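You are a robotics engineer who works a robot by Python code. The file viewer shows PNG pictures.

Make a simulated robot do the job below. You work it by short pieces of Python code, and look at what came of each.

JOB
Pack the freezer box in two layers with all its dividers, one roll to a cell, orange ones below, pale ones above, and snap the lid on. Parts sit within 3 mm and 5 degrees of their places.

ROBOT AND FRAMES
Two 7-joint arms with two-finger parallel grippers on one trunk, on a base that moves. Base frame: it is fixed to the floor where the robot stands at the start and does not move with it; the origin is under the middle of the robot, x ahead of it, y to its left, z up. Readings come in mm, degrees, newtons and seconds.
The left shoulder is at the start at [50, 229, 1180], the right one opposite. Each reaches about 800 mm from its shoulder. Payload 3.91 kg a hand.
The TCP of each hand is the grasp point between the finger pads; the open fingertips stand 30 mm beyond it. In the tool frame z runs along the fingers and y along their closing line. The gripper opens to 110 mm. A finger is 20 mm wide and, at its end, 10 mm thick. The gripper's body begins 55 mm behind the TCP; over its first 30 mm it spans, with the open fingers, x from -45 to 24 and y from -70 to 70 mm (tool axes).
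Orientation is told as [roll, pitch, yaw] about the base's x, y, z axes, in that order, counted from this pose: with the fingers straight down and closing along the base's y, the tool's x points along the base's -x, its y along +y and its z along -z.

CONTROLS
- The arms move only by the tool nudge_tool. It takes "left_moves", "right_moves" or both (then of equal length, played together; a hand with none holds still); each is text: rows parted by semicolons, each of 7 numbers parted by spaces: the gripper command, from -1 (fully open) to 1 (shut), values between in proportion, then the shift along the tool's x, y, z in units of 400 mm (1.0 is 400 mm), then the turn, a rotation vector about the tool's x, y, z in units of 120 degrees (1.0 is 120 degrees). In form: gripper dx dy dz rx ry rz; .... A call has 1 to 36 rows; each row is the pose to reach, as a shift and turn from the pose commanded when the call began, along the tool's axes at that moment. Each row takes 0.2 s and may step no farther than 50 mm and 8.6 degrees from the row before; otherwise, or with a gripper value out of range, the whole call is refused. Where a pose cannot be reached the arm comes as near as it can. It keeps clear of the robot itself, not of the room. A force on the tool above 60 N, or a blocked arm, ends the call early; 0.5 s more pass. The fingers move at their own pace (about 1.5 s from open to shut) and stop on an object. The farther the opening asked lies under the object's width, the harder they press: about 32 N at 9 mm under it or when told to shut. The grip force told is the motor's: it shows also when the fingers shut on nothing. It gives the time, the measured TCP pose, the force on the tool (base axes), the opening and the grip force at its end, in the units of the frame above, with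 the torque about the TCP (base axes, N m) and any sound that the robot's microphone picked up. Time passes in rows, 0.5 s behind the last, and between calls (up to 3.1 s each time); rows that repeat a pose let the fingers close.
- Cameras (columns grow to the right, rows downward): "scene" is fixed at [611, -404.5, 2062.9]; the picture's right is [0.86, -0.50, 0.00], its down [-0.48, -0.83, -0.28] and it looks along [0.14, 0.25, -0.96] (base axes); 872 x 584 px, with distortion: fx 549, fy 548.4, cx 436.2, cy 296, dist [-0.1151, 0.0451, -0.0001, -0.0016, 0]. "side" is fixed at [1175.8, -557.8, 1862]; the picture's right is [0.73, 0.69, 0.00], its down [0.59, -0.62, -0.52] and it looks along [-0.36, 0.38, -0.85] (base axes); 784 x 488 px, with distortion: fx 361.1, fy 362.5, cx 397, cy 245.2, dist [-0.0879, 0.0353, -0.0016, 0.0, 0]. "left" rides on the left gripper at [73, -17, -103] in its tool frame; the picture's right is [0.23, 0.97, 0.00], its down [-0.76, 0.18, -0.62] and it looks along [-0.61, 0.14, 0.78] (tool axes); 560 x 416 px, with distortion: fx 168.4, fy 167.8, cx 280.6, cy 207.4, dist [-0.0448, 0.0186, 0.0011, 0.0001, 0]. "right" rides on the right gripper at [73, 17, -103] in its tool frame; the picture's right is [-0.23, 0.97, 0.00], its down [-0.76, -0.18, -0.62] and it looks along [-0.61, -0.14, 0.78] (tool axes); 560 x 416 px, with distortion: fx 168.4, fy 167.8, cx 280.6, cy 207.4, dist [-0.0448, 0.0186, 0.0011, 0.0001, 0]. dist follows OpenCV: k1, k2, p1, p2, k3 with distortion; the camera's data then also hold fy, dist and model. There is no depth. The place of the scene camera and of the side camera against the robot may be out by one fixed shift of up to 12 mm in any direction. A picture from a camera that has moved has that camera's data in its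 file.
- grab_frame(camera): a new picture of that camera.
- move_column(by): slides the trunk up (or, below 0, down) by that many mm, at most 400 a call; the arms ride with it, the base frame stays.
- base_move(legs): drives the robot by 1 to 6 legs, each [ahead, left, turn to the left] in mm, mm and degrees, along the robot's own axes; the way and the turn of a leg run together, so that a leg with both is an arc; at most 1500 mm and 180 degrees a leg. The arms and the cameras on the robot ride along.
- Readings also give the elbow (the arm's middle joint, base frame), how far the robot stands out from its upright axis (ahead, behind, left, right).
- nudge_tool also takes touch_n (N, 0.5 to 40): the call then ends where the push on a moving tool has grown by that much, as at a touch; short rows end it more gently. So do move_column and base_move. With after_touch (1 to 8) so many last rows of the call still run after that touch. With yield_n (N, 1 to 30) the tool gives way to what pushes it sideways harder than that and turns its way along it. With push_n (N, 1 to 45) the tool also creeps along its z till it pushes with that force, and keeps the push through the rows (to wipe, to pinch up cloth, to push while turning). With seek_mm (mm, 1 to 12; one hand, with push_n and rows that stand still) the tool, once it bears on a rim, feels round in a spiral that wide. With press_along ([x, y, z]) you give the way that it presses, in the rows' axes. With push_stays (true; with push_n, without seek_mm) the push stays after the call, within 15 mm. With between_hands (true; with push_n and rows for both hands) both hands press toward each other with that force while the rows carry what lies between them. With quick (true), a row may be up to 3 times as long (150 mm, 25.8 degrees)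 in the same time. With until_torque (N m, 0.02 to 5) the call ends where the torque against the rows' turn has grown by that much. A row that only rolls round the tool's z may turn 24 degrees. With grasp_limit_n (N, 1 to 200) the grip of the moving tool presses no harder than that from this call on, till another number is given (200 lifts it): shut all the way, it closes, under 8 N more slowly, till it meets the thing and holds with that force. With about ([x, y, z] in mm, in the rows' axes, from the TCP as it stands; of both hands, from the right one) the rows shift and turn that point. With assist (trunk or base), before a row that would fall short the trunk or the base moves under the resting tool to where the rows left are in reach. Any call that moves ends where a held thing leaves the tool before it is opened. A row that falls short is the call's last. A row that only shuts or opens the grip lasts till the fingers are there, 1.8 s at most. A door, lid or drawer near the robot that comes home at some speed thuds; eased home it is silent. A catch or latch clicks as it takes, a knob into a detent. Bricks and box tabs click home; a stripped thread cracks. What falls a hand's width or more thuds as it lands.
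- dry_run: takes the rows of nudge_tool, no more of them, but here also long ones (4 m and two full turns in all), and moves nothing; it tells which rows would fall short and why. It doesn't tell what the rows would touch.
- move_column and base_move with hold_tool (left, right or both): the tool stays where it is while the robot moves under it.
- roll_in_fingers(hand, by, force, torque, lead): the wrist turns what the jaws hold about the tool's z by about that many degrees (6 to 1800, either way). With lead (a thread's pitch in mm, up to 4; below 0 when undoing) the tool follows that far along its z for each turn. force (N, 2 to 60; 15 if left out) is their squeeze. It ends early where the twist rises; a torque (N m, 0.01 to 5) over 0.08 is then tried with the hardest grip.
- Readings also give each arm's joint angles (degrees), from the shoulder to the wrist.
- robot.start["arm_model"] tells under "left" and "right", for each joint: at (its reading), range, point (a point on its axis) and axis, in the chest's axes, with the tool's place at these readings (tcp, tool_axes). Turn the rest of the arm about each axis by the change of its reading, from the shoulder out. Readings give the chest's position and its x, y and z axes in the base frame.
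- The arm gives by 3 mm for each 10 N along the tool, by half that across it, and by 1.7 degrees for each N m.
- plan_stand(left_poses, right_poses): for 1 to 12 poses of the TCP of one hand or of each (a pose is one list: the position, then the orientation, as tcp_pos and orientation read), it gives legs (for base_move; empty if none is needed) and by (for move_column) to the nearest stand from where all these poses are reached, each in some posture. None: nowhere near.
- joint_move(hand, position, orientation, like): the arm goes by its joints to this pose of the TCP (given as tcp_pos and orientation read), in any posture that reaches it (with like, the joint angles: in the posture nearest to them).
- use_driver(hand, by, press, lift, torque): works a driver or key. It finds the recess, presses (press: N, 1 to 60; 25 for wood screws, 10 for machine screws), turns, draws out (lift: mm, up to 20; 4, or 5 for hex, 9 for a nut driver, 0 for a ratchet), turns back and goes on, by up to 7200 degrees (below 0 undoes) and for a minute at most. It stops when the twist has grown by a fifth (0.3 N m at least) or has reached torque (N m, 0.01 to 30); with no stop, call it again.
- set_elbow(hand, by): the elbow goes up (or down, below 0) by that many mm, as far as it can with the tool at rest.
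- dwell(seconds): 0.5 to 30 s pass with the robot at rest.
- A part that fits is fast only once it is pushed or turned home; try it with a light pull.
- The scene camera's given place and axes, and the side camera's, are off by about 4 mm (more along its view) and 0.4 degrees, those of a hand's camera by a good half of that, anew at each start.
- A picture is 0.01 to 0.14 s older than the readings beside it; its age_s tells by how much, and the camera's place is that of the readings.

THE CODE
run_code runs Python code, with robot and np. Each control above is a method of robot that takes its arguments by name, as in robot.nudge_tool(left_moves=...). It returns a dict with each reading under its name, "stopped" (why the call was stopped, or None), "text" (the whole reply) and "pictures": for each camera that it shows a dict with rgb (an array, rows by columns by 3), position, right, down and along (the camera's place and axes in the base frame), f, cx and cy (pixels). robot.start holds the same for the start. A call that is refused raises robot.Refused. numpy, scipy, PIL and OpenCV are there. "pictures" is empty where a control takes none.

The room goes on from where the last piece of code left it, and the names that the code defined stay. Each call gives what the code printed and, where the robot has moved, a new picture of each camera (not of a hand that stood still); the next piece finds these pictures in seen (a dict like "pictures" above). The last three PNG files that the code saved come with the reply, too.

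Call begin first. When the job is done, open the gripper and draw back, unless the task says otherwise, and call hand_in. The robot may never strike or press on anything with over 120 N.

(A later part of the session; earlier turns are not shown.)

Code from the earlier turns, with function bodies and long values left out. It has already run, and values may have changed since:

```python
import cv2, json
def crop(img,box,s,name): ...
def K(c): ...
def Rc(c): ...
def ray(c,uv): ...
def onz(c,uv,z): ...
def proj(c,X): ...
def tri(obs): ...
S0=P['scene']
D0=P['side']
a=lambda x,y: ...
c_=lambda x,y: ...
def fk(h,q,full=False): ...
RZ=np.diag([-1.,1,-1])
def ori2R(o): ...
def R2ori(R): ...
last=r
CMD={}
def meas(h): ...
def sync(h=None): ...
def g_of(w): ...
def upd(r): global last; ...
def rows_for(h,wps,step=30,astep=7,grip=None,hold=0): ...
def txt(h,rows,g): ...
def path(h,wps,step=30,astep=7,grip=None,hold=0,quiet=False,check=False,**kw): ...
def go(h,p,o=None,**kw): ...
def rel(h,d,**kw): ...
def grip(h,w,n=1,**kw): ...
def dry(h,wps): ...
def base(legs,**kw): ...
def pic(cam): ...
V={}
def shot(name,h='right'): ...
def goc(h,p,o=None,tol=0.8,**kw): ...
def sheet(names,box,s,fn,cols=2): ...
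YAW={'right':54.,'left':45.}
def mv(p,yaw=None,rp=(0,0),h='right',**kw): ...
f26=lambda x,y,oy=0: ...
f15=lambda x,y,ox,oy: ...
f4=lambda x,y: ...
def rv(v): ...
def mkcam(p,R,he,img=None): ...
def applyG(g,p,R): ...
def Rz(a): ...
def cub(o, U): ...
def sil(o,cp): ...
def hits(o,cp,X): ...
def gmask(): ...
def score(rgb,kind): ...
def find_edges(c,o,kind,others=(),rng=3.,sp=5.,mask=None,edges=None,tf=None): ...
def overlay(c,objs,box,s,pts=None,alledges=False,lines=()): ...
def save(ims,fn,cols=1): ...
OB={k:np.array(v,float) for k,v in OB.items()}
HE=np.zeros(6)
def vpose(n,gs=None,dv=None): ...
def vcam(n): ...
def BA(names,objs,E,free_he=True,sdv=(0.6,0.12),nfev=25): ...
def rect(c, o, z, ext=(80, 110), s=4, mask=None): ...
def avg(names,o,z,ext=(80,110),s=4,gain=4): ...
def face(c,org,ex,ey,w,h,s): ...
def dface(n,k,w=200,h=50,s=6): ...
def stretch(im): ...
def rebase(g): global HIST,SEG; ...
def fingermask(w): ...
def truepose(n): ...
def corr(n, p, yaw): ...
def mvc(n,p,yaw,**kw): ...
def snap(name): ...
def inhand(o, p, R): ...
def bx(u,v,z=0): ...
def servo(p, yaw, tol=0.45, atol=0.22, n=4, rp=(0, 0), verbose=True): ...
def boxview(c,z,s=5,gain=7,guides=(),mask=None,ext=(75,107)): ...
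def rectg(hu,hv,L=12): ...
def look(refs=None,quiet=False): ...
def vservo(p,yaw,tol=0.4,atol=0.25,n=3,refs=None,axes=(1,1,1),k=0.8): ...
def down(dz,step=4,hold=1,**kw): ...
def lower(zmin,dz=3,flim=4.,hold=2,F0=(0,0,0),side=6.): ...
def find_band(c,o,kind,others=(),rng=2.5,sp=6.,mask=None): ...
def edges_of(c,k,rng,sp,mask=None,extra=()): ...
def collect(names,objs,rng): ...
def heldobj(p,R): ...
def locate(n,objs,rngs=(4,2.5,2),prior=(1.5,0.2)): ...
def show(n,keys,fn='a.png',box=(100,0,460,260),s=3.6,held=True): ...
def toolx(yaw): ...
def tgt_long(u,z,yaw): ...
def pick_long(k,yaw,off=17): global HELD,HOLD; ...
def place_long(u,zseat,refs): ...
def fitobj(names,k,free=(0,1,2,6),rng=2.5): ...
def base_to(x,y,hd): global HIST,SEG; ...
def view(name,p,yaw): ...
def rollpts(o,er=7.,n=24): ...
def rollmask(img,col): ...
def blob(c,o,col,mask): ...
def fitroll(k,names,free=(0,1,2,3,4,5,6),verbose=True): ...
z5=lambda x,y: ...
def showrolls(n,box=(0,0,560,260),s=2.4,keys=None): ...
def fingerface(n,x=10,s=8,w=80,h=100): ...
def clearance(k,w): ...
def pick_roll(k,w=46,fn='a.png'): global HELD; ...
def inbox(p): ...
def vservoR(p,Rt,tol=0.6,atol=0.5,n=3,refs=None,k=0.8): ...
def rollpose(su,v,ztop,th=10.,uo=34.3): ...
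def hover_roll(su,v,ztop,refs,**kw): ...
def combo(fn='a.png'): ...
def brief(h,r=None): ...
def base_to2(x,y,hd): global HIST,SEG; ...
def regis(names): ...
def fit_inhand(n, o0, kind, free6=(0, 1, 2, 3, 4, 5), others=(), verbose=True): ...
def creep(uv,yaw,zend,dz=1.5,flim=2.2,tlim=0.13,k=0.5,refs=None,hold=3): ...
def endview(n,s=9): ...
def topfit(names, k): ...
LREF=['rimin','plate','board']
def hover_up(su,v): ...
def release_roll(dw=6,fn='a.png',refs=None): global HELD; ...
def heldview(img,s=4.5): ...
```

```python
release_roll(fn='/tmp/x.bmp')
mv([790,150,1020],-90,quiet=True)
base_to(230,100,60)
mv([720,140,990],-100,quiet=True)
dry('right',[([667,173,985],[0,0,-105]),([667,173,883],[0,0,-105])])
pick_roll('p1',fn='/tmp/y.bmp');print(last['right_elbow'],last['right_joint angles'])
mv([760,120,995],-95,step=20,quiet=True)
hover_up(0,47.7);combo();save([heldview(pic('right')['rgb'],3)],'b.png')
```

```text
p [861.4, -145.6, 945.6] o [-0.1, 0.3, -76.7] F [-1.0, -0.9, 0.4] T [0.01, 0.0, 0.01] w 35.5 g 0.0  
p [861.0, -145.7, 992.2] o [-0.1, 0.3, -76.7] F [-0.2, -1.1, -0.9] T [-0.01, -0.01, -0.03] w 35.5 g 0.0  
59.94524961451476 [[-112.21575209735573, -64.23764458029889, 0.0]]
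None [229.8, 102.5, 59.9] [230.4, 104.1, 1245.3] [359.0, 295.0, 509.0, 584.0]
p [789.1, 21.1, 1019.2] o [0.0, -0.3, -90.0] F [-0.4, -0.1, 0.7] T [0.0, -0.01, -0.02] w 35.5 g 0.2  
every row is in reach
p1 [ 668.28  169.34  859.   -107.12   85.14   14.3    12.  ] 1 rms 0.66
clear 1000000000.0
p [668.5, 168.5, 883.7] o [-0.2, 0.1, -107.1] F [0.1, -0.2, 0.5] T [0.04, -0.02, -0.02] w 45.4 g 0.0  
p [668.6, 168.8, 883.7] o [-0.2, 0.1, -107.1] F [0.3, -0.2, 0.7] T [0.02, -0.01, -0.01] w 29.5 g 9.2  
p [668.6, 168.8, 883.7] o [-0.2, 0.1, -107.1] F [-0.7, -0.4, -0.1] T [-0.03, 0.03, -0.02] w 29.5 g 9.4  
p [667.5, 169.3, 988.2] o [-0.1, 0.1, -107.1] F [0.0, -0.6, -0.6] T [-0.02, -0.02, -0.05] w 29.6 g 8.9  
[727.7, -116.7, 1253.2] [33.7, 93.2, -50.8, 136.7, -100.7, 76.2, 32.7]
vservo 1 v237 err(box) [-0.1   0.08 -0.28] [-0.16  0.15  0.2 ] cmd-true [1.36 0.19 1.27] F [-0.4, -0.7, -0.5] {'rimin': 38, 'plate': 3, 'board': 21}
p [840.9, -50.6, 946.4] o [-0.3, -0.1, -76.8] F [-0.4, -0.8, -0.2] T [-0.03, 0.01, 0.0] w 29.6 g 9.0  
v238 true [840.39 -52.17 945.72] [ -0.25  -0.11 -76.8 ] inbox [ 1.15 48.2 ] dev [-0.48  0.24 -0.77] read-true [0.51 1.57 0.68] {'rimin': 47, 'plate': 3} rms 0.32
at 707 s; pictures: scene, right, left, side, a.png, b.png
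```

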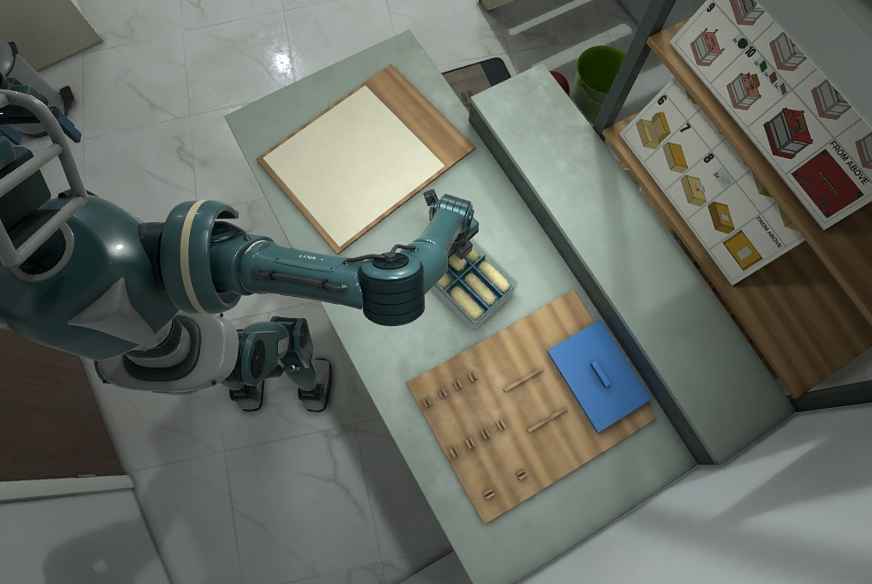

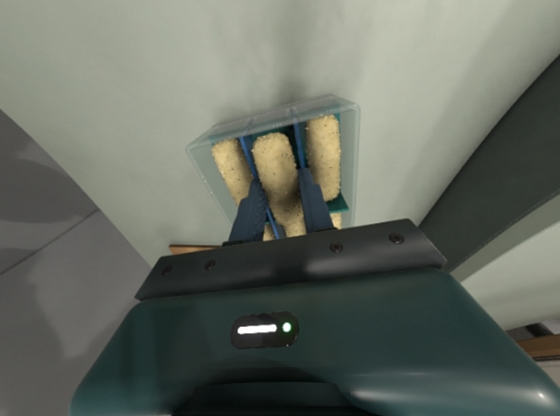

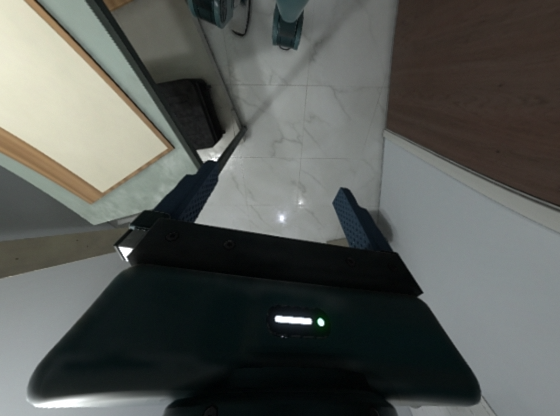

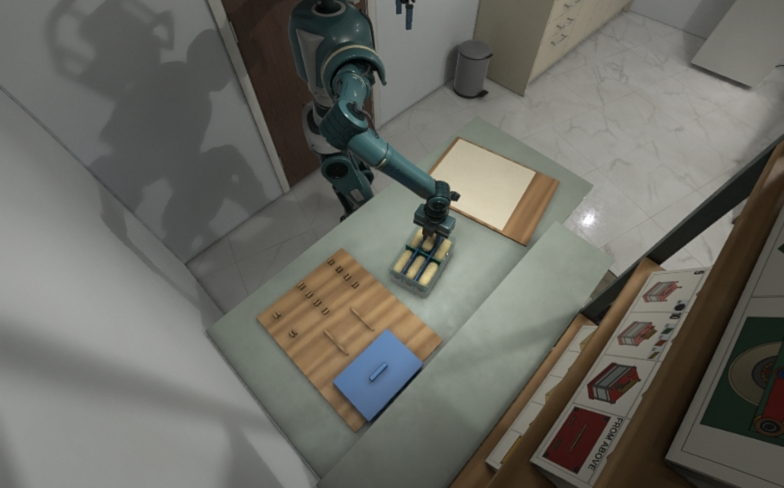

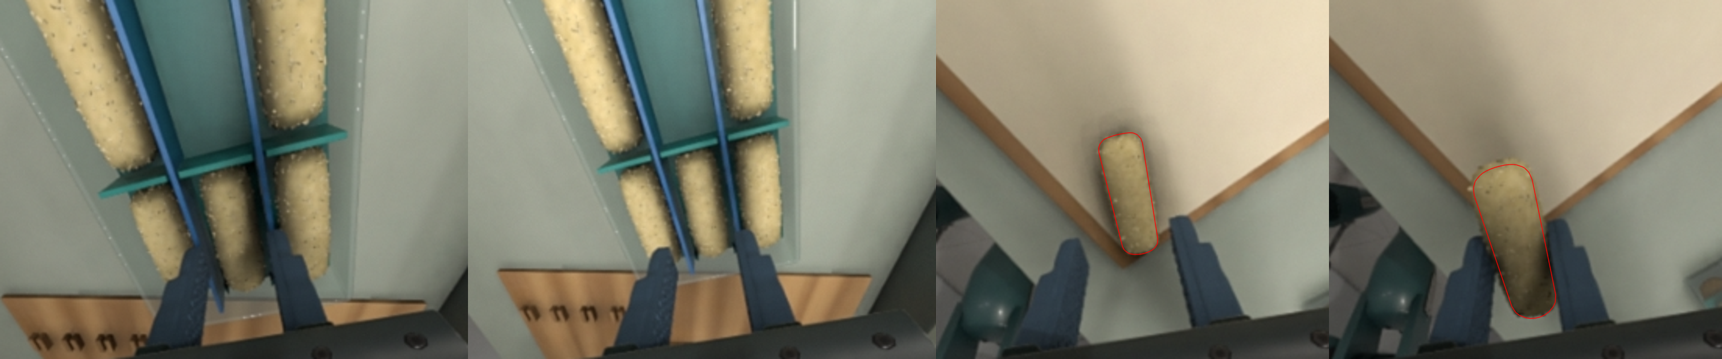

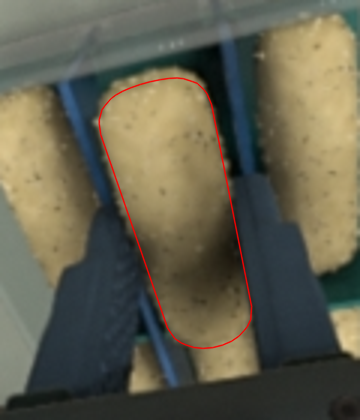

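```python
go('right',CMD['right'][0]+Rz(13)@np.array([-0.7,-2.3,0]),hold=2,quiet=True)
release_roll(fn='/tmp/x.bmp')
grip('right',80,grasp_limit_n=200)
mv(bx(0,-15,1005),-77,hold=2,quiet=True);n1,p,R=look(LREF)
mv(bx(60,0,985),-167,hold=2,quiet=True);n2,p,R=look(['rimin','board','tray','lid'])
save([overlay(vcam(n1),[],(130,0,430,230),2.8),overlay(vcam(n2),[],(130,60,430,290),2.8)],'a.png',2)
# shelf face: foot line and top edge from earlier hand views
for n,uvs in [('p2',[(453,0),(417,128),(405,200)]),('p13',[(375,5),(492,163)])]:
    for q in uvs: print(n,q,onz(vcam(n),q,841.5))
print('shelf top corner',tri([(S0,(470,97)),(D0,(556,222))]),tri([(S0,(546,65)),(D0,(614,257))]))
ims=[]
for n in['p2','p14']:
    ln=[([x,-700,z],[x,100,z]) for x,z in[(1080,841.5),(1090,841.5),(1080,950),(1080,1000)]]
    ims.append(overlay(vcam(n),[],(200,0,560,260),2.2,lines=ln))
save(ims,'b.png',2)
```

```text
p [840.7, -53.2, 946.6] o [-0.2, -0.1, -76.8] F [-0.2, -0.6, 0.5] T [-0.01, 0.0, 0.0] w 35.4 g 0.1  
p [840.6, -53.9, 993.4] o [-0.2, -0.1, -76.8] F [-0.4, 0.0, -0.7] T [-0.02, -0.01, 0.02] w 35.4 g 0.1  
p [840.5, -53.7, 993.7] o [-0.2, -0.1, -76.8] F [-0.3, 0.6, 0.1] T [-0.03, 0.04, 0.02] w 80.0 g 0.0  
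v239 true [ 852.36 -114.12 1004.83] [ -0.1   -0.07 -76.88] inbox [ -1.11 -14.85] dev [-1.11 -0.1  -0.17] read-true [-0.76  1.02  0.47] {'rimin': 81, 'plate': 26, 'board': 42} rms 0.33
v240 true [906.83 -85.96 984.55] [   0.02    0.01 -167.11] inbox [58.29  0.34] dev [-1.74 -0.05 -0.45] read-true [ 0.17  1.06 -0.25] {'rimin': 21, 'board': 101, 'tray': 159, 'lid': 47} rms 0.34
p2 (453, 0) [1080.18 -242.36  841.5 ]
p2 (417, 128) [1081.34 -345.75  841.5 ]
p2 (405, 200) [1091.35 -465.16  841.5 ]
p13 (375, 5) [1085.15 -429.04  841.5 ]
p13 (492, 163) [1075.81 -718.    841.5 ]
shelf top corner (array([1097.79,  267.8 ,  941.74]), [8.6, 8.6]) (array([1288.75,  234.81,  985.63]), [4.5, 4.5])
at 717 s; pictures: scene, right, side, a.png, b.png
```

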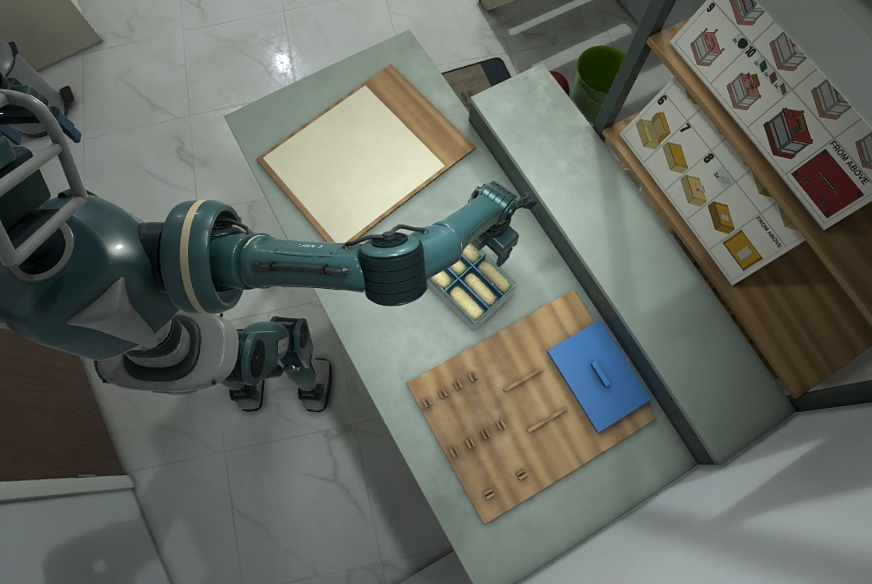

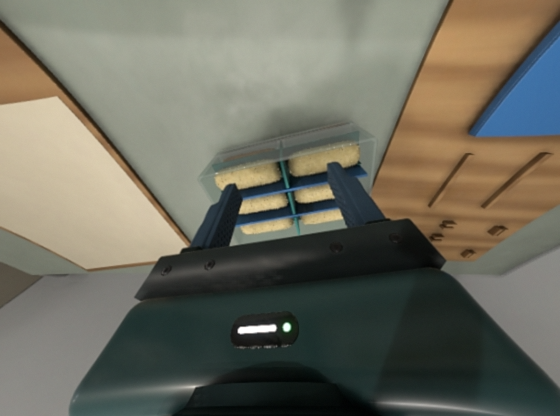

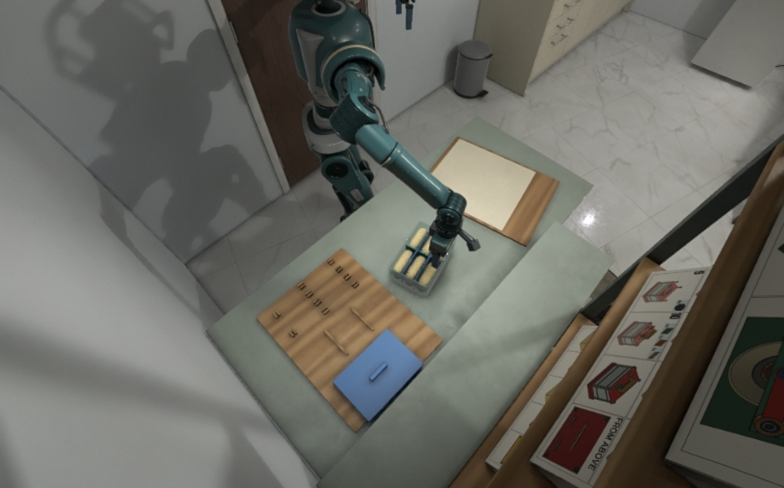

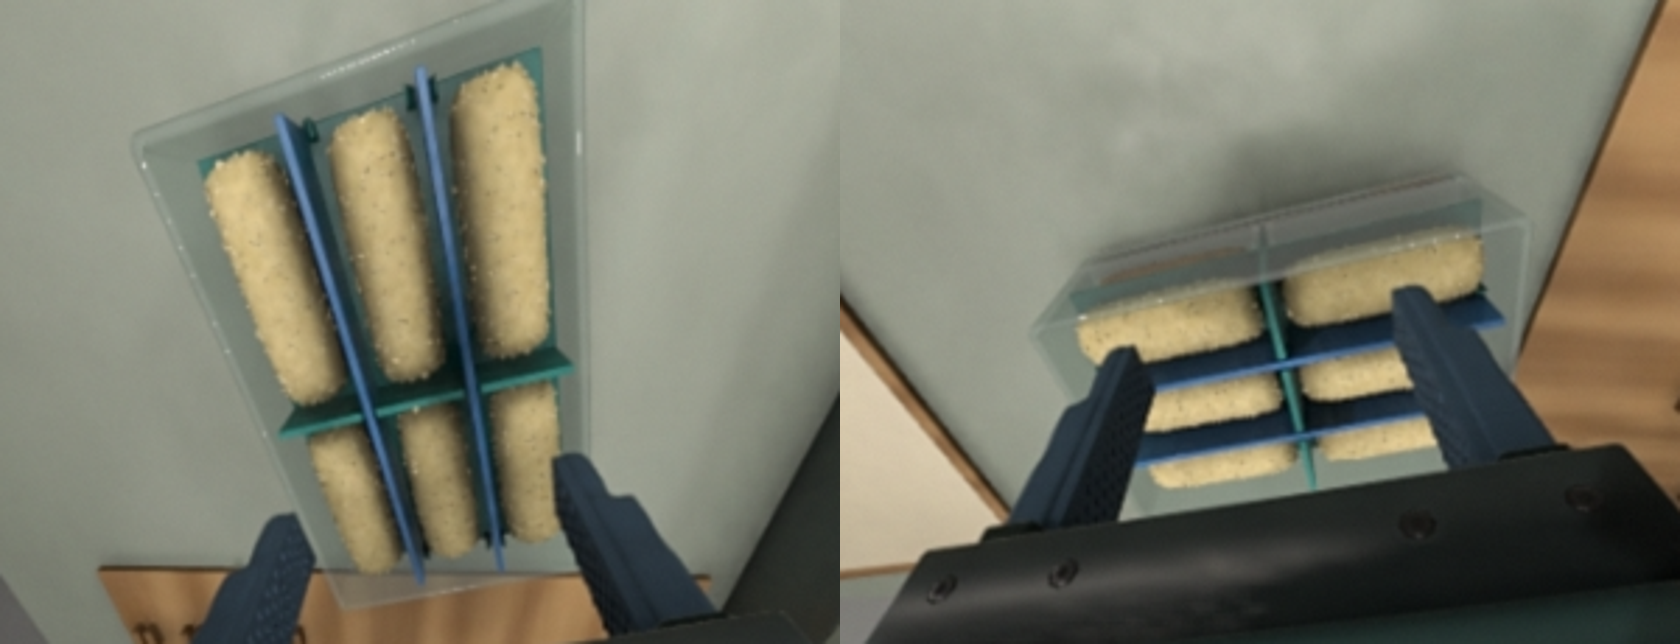

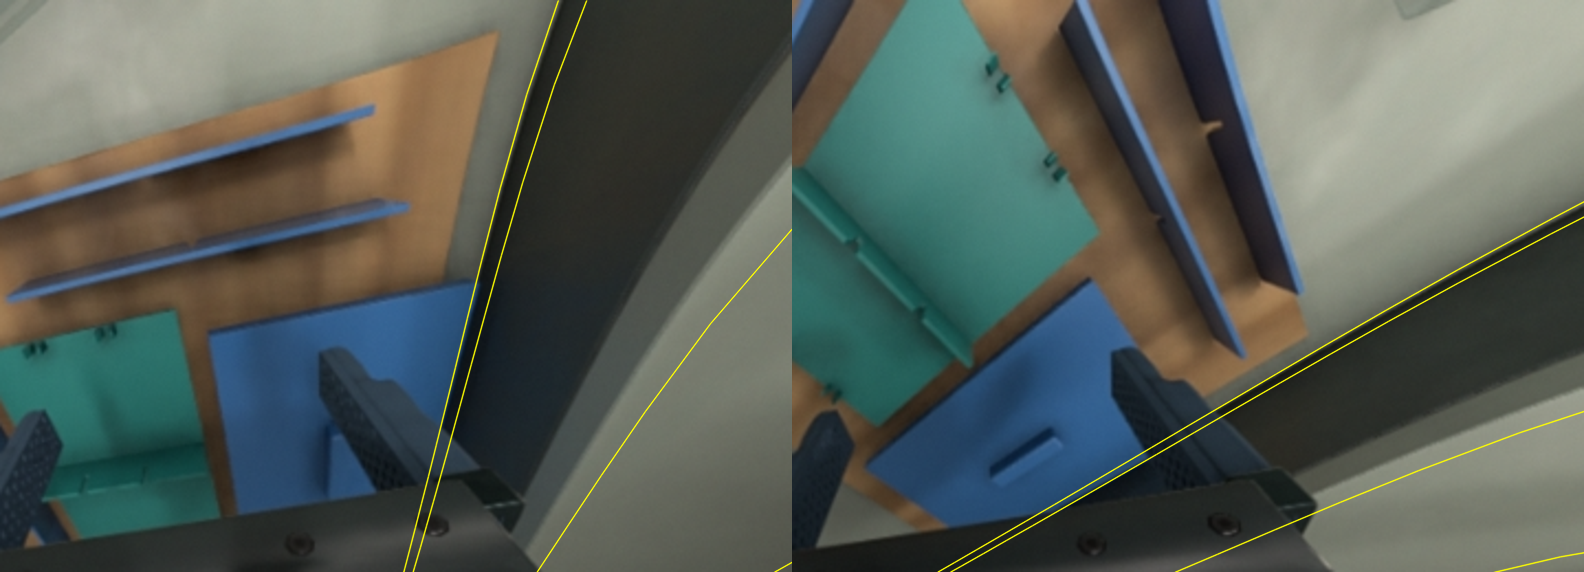

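```python
mv([800,0,1040],-110,quiet=True)
base_to(233,-215,60)
nn=[]
for i,(p,yaw) in enumerate([([975,-450,985],-91),([985,-437,985],-20),([940,-437,985],-180),([975,-420,985],-250),([900,-250,1000],-150),(bx(-25,-20,1000),-167),(bx(20,0,1000),0),(bx(0,-20,1000),-77)]):
    mv(p,yaw,hold=2,quiet=True);n,_,_=look(['board','lid','tray'] if i<5 else ['board','lid','tray','rimin']);nn.append(n)
regis(nn)
fitobj(nn[4:],'rimin',free=(0,1,2))
fitobj(nn[:5],'lid',free=(0,1,2,3,4,5,6))
o=OB['lid'];HD=np.array([o[0],o[1],o[2],12,56,867.5,881.])
ims=[]
for n in nn[:4]:
    u=proj(vcam(n),[[o[0],o[1],875]])[0].round().astype(int);ims.append(overlay(vcam(n),[HD],(u[0]-45,u[1]-45,u[0]+45,u[1]+45),5,alledges=True))
save(ims,'a.png',4)
```

```text
59.80954753872742 [[-274.2877960433387, -164.09014273163342, 0.0]]
None [234.8, -216.8, 59.7] [232.1, -215.2, 1248.7] [359.0, 295.0, 509.0, 603.0]
p [801.5, -318.9, 1040.1] o [0.2, 0.0, -110.3] F [-0.1, -0.1, 0.1] T [-0.01, -0.04, 0.01] w 80.0 g 0.2  
v241 true [ 975.21 -452.66  985.64] [ -0.3    0.3  -90.94] inbox [  42.5  -372.34] dev [ 0.21 -2.66  0.64] read-true [-1.51  0.76  0.66] {'board': 122, 'lid': 141} rms 0.28
v242 true [ 985.27 -438.28  985.15] [  0.22   0.2  -19.76] inbox [  55.54 -360.59] dev [ 0.27 -1.28  0.15] read-true [-0.07 -0.32 -0.55] {'board': 105, 'lid': 110} rms 0.28
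v243 true [ 939.3  -436.93  984.49] [ -0.21  -0.09 179.89] inbox [  11.05 -348.94] dev [-0.7   0.07 -0.51] read-true [ 0.4  -0.67 -0.59] {'board': 125, 'lid': 148, 'tray': 100} rms 0.33
v244 true [ 975.4  -419.09  983.54] [  0.04  -0.22 110.01] inbox [  50.23 -339.67] dev [ 0.4   0.91 -1.46] read-true [-0.   -1.11  0.26] {'board': 52, 'lid': 144} rms 0.2
v245 true [ 900.38 -250.33  999.61] [   0.05    0.08 -150.1 ] inbox [  15.07 -158.37] dev [ 0.38 -0.33 -0.39] read-true [ 0.22  1.33 -0.51] {'board': 143, 'lid': 153, 'tray': 73} rms 0.31
v246 true [ 830.25 -125.24 1000.33] [  -0.04   -0.05 -167.42] inbox [-25.15 -20.71] dev [ 0.02 -0.73  0.33] read-true [0.75 1.44 1.07] {'board': 101, 'lid': 26, 'tray': 188, 'rimin': 97} rms 0.36
v247 true [ 870.07  -96.6  1000.51] [ 0.45  0.12 -0.03] inbox [20.09 -1.76] dev [ 0.48 -1.7   0.51] read-true [ 1.03  1.7  -0.71] {'board': 52, 'lid': 108, 'tray': 109, 'rimin': 83} rms 0.44
v248 true [ 853.99 -120.22 1000.5 ] [  0.12   0.07 -76.98] inbox [ -0.89 -21.16] dev [-0.61 -1.33  0.5 ] read-true [1.51 1.72 0.1 ] {'board': 46, 'rimin': 71} rms 0.35
G [ 0.05 -0.72  0.32  0.17  0.06 -0.03]
rimin [850.07 -99.37  13.   127.38 191.33 917.   917.49] inbox [-0.02  0.04] n 291
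lid [ 992.04 -436.99   -0.98  141.12  204.67  856.75  867.44] inbox [  62.43 -360.86] n 693
at 747 s; pictures: scene, right, left, side, a.png
```

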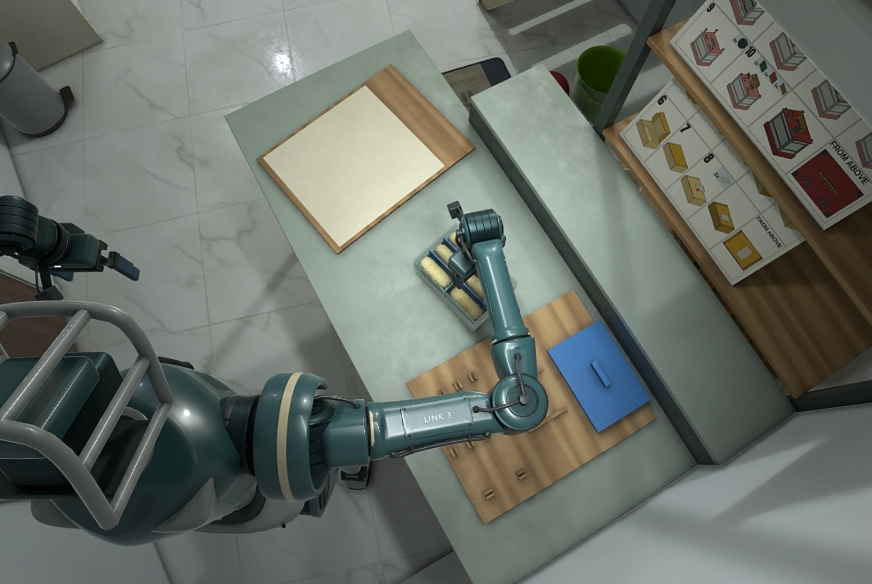

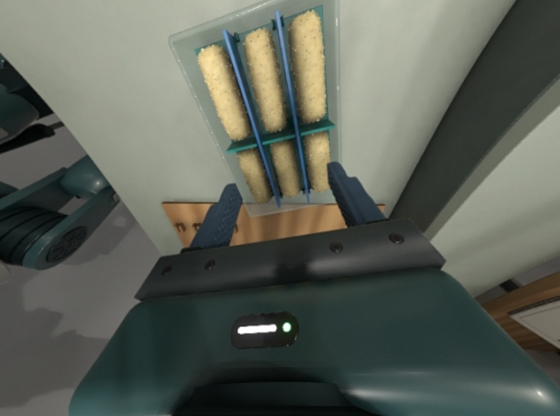

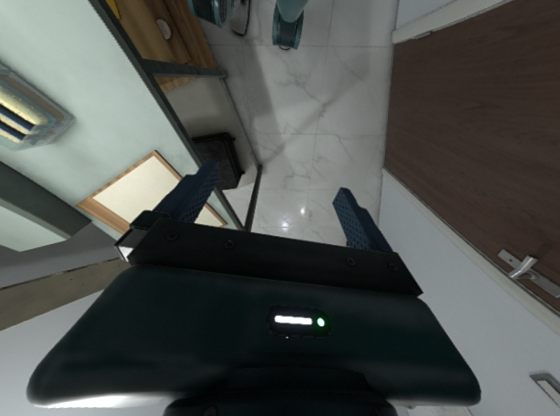

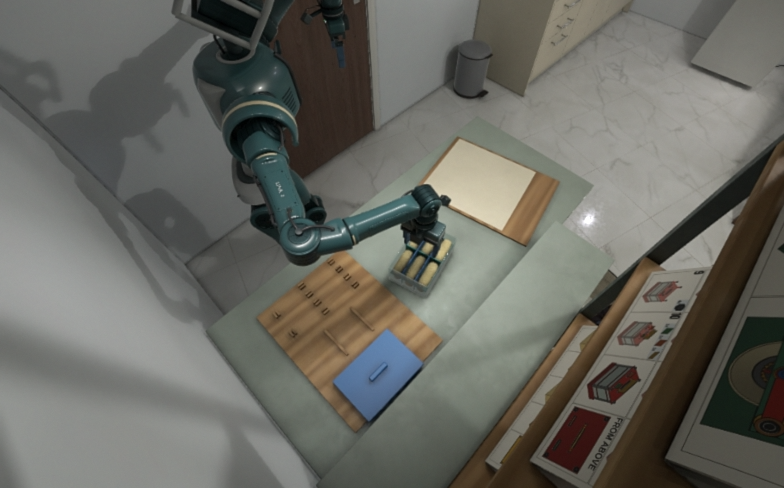

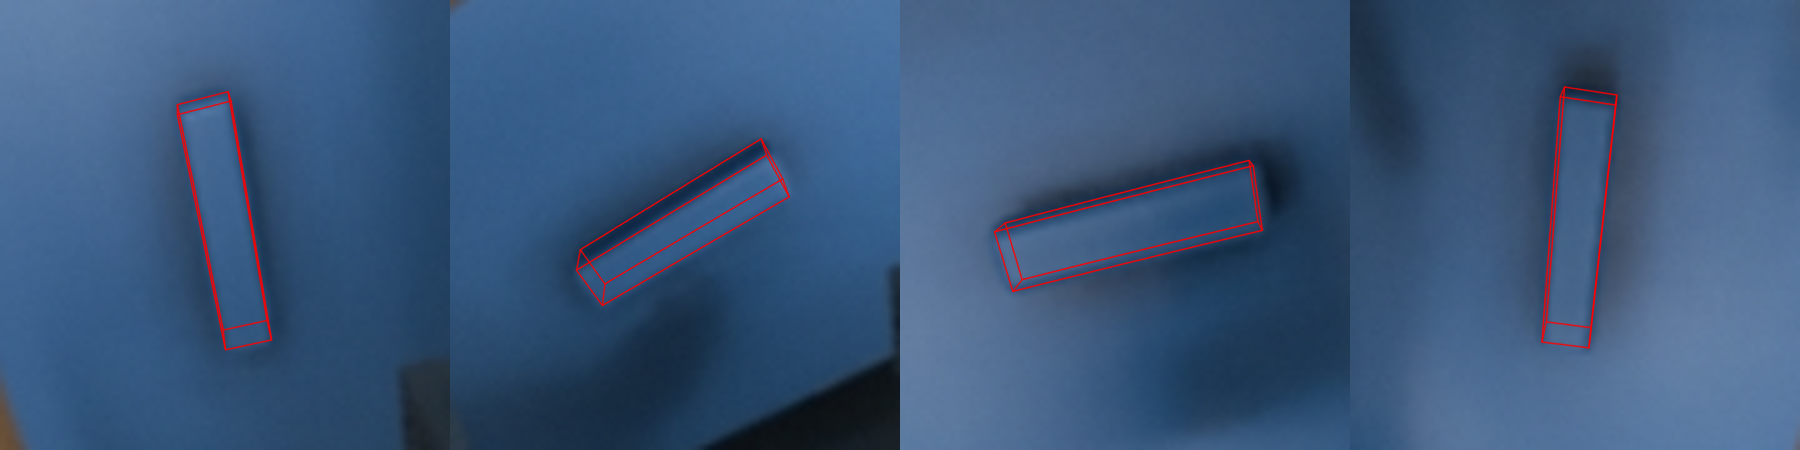

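```python
print(OB.keys())
print(OB['lid'], OB['box'], OB['rimin'])
print(CMD['right'], YAW if 'YAW' in globals() else None)
r=robot.grab_frame(camera='right')
```

```text
dict_keys(['board', 'lid', 'box', 'rimin', 'tray', 'plate', 'fin', 'U1', 'U2'])
[ 992.04 -436.99   -0.98  141.12  204.67  856.75  867.44] [850.1  -99.4   12.99 132.81 197.3  841.34 919.  ] [850.07 -99.37  13.   127.38 191.33 917.   917.49]
(array([ 854.74, -119.76, 1000.55]), array([[-0.22,  0.97, -0.  ],
       [ 0.97,  0.22,  0.  ],
       [ 0.  , -0.  , -1.  ]])) {'right': np.float64(-77.0), 'left': 45.0}
at 747 s; pictures: none, as the robot has not moved
```

```python
r=mv([930,-300,1010],-85,grip=g_of(40),quiet=True)
r=mv([992,-437,975],-91,grip=g_of(40),hold=2)
n,p,R=look()
HD=[992.04,-436.99,-0.98,12,58,867.5,881]
save([overlay(vcam(n),[OB['lid'],HD],(100,0,460,300),3.0)],'a.png')
```

```text
p [993.8, -436.2, 976.5] o [0.0, 0.0, -91.0] F [-0.4, 0.3, -0.5] T [0.01, -0.02, -0.01] w 40.1 g 0.0  
v249 true [ 993.52 -437.31  976.28] [  0.06   0.11 -91.19] inbox [  63.79 -361.5 ] dev [ 1.52 -0.31  1.28] read-true [0.28 1.11 0.22] {'board': 115, 'lid': 125} rms 0.26
at 751 s; pictures: scene, right, side, a.png
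```

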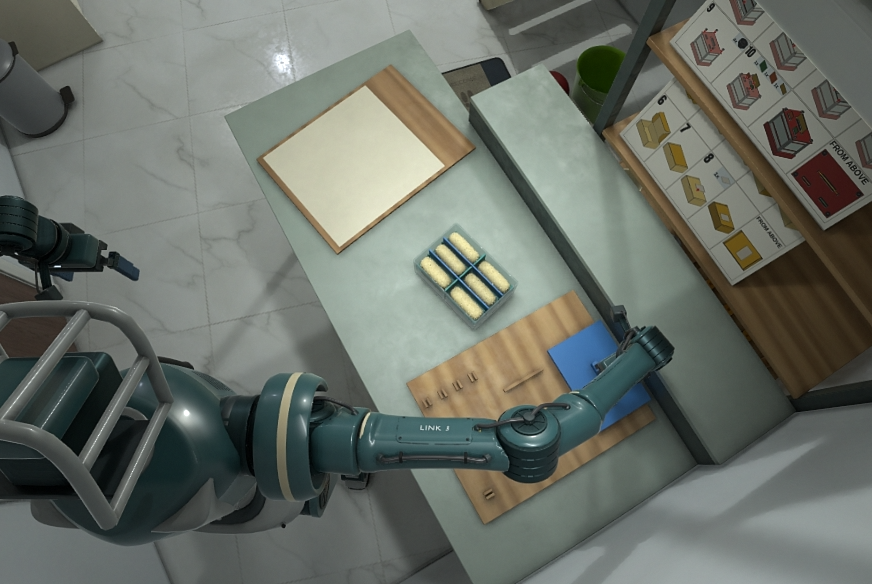

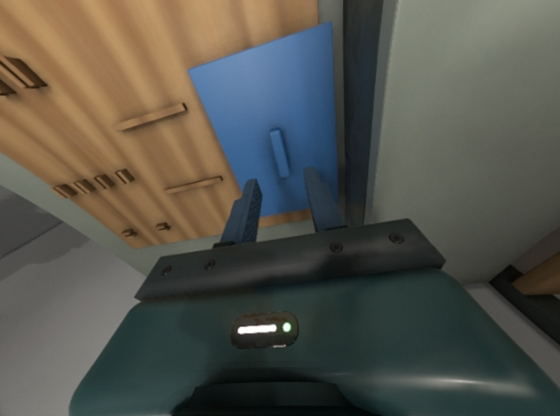

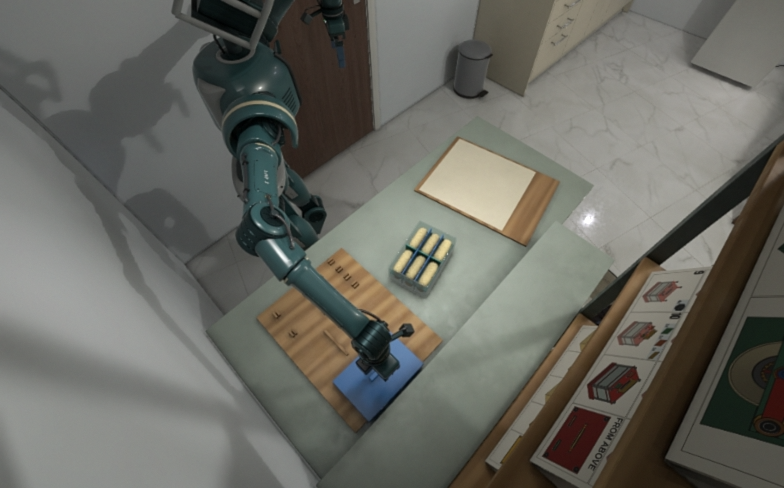

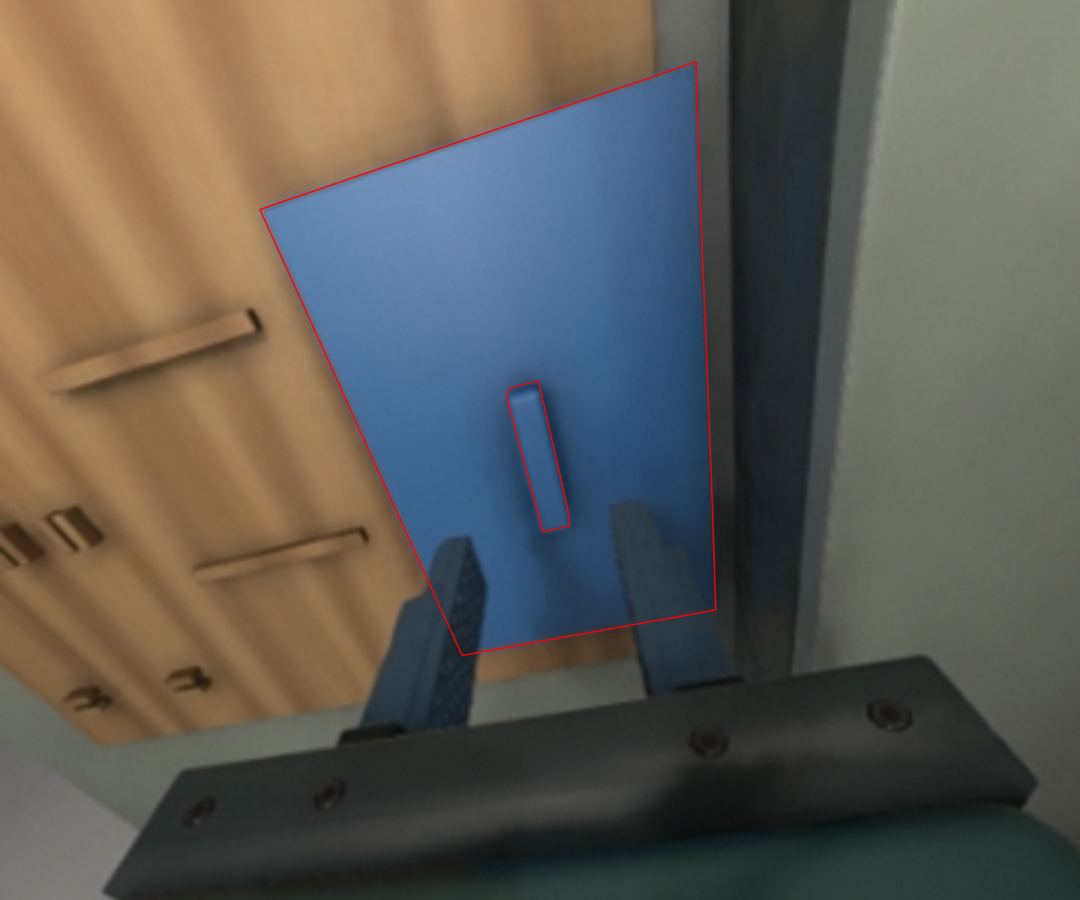

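```python
r=go('right',CMD['right'][0]+[-1.3,0.3,-58],grip=g_of(30),hold=2,step=15)
nm=vservo([992.04,-437,917],-90.98)
save([overlay(vcam(nm),[OB['lid'],HD],(100,0,460,300),3.0)],'a.png')
```

```text
p [990.0, -436.4, 917.6] o [0.0, 0.0, -91.0] F [-0.6, 0.2, -0.5] T [0.02, 0.0, 0.01] w 30.0 g 0.1  
vservo 3 v253 err [-0.38 -0.42  0.96] [ 0.16 -0.17 -0.2 ] cmd-true [ 0.83  0.72 -0.75] read-true [-0.86  0.42  0.34] F [0.4, -0.2, 0.4]
at 754 s; pictures: scene, right, side, a.png
```

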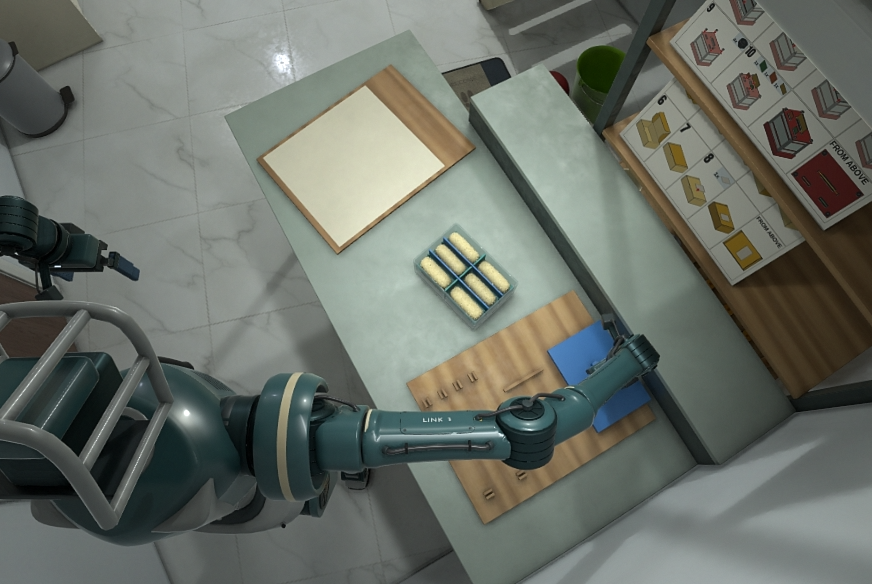

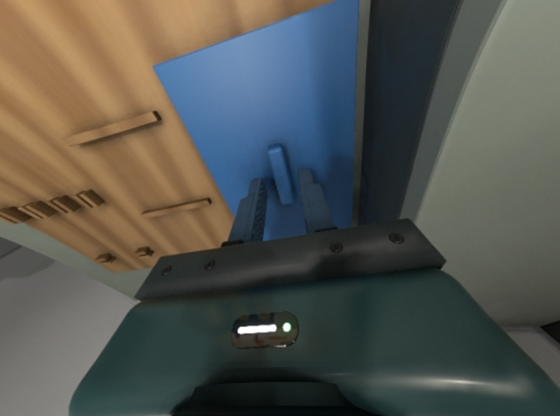

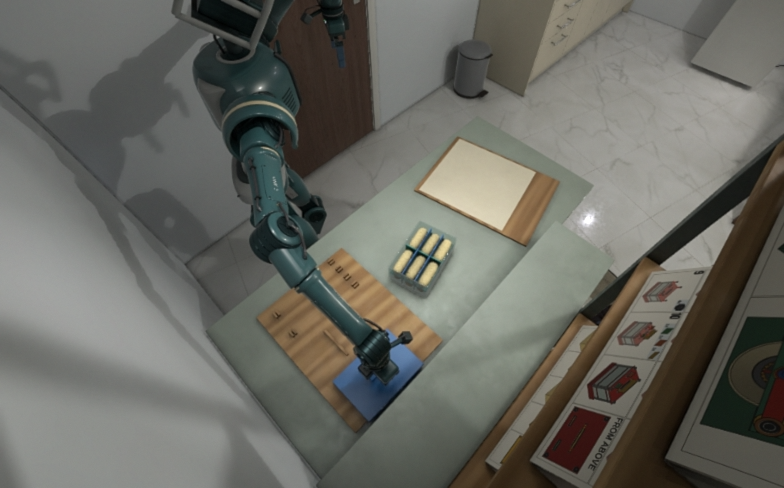

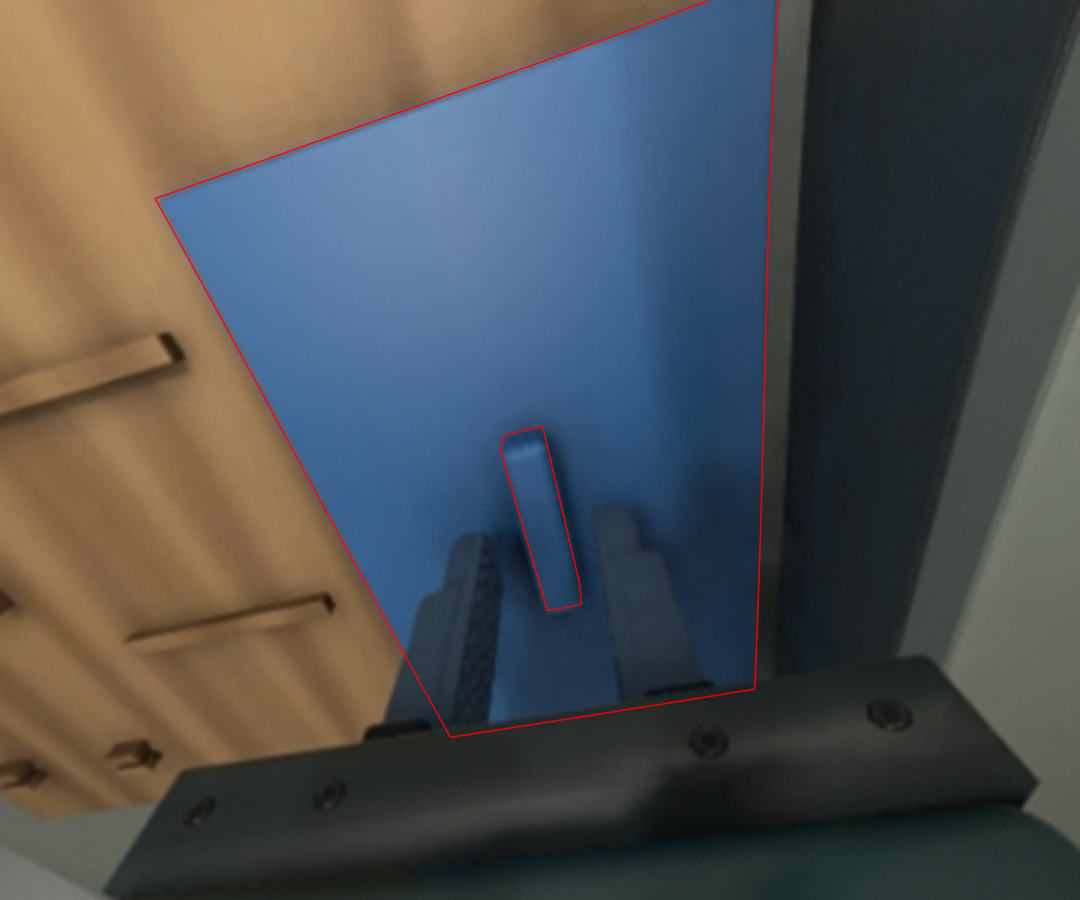

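```python
r=down(14,step=4,hold=2)
n,p,R=look()
r=go('right',CMD['right'][0]+[(992.04-p[0])*0.7,(-437-p[1])*0.7,899.2-p[2]],step=2,hold=2,touch_n=4)
n,p,R=look()
save([overlay(vcam(n),[OB['lid'],HD],(100,0,460,300),3.0)],'a.png')
```

```text
p [992.7, -436.4, 903.2] o [0.0, 0.1, -91.2] F [0.1, 0.0, 0.4] T [0.01, -0.02, -0.04] w 30.0 g 0.0  
v254 true [ 992.56 -436.92  903.22] [  0.12   0.19 -91.21] inbox [  62.94 -360.91] dev [ 0.06 -0.22  0.01] read-true [ 0.14  0.52 -0.02] {'board': 51, 'lid': 94} rms 0.25
p [992.0, -437.3, 899.3] o [0.0, 0.1, -91.0] F [-0.4, -0.5, -0.4] T [0.0, 0.0, 0.02] w 30.0 g 0.1  
v255 true [ 991.74 -437.67  899.71] [  0.14   0.19 -91.14] inbox [  61.98 -361.45] dev [-0.39 -0.91  0.52] read-true [ 0.26  0.37 -0.41] {'board': 51, 'lid': 93} rms 0.3
at 757 s; pictures: scene, right, side, a.png
```

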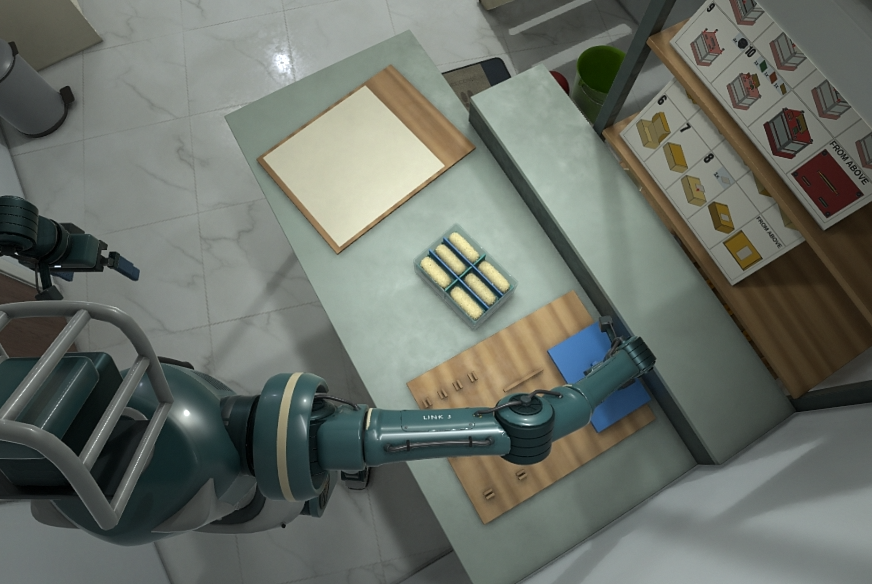

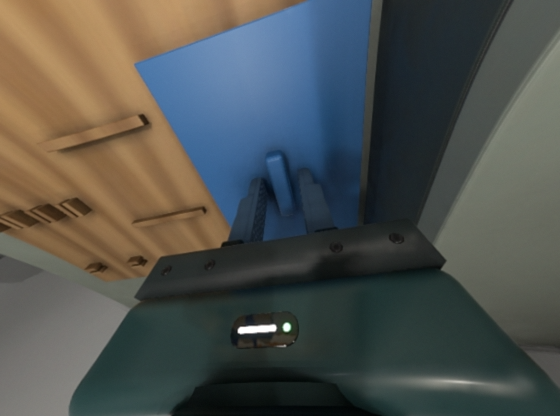

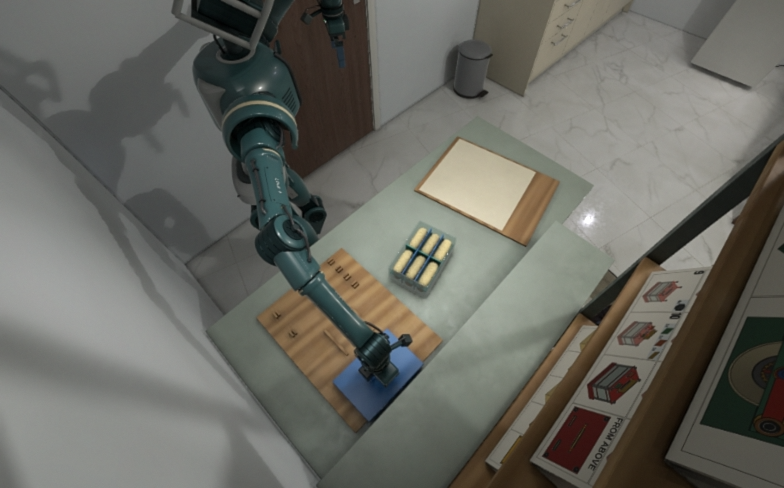

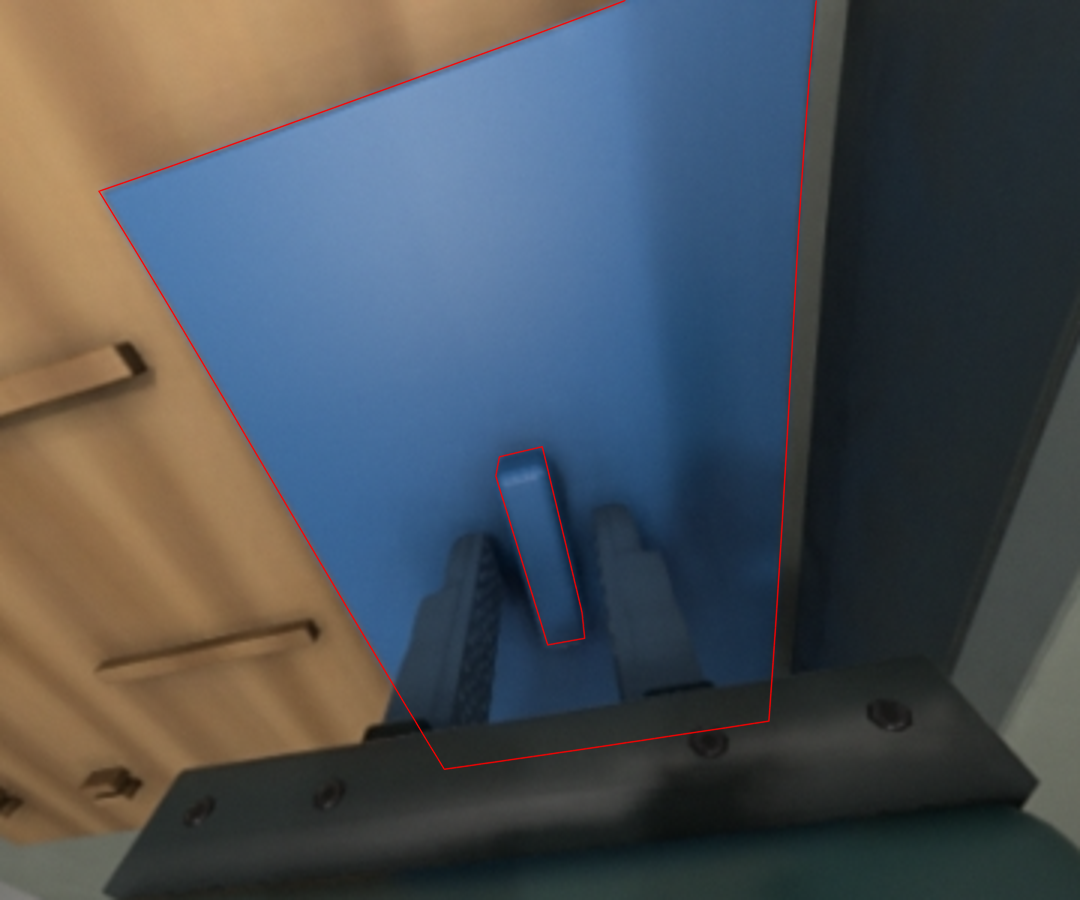

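```python
r=grip('right',15)
r=grip('right',0,n=3)
n,p,R=look()
LG=(n,p,R)
print(inhand(OB['lid'],p,R))
r=down(-6,step=2,hold=2)
r=down(-30,step=8,hold=2)
```

```text
p [992.0, -437.2, 899.2] o [0.0, 0.1, -91.0] F [0.5, -0.1, 0.1] T [-0.01, 0.03, -0.02] w 15.2 g 0.0  
p [992.0, -437.2, 899.2] o [0.0, 0.1, -91.0] F [1.3, -0.4, 0.7] T [0.03, -0.02, 0.0] w 13.1 g 31.5  
v256 true [ 991.75 -437.63  899.64] [  0.14   0.2  -91.15] inbox [  61.99 -361.42] dev [-0.38 -0.88  0.45] read-true [ 0.25  0.43 -0.44] {'board': 51, 'lid': 100} rms 0.29
(array([ 0.52,  0.2 , 37.55]), array([[ 0.,  1.,  0.],
       [ 1., -0.,  0.],
       [ 0.,  0., -1.]]))
p [991.3, -436.0, 905.8] o [0.0, 0.1, -91.0] F [-0.4, 0.2, -1.0] T [0.02, -0.02, 0.0] w 13.1 g 31.8  
p [992.1, -434.5, 935.7] o [0.0, 0.1, -91.0] F [0.1, 0.1, -0.2] T [0.02, 0.0, 0.01] w 13.1 g 32.6
at 761 s; pictures: scene, right, side
```

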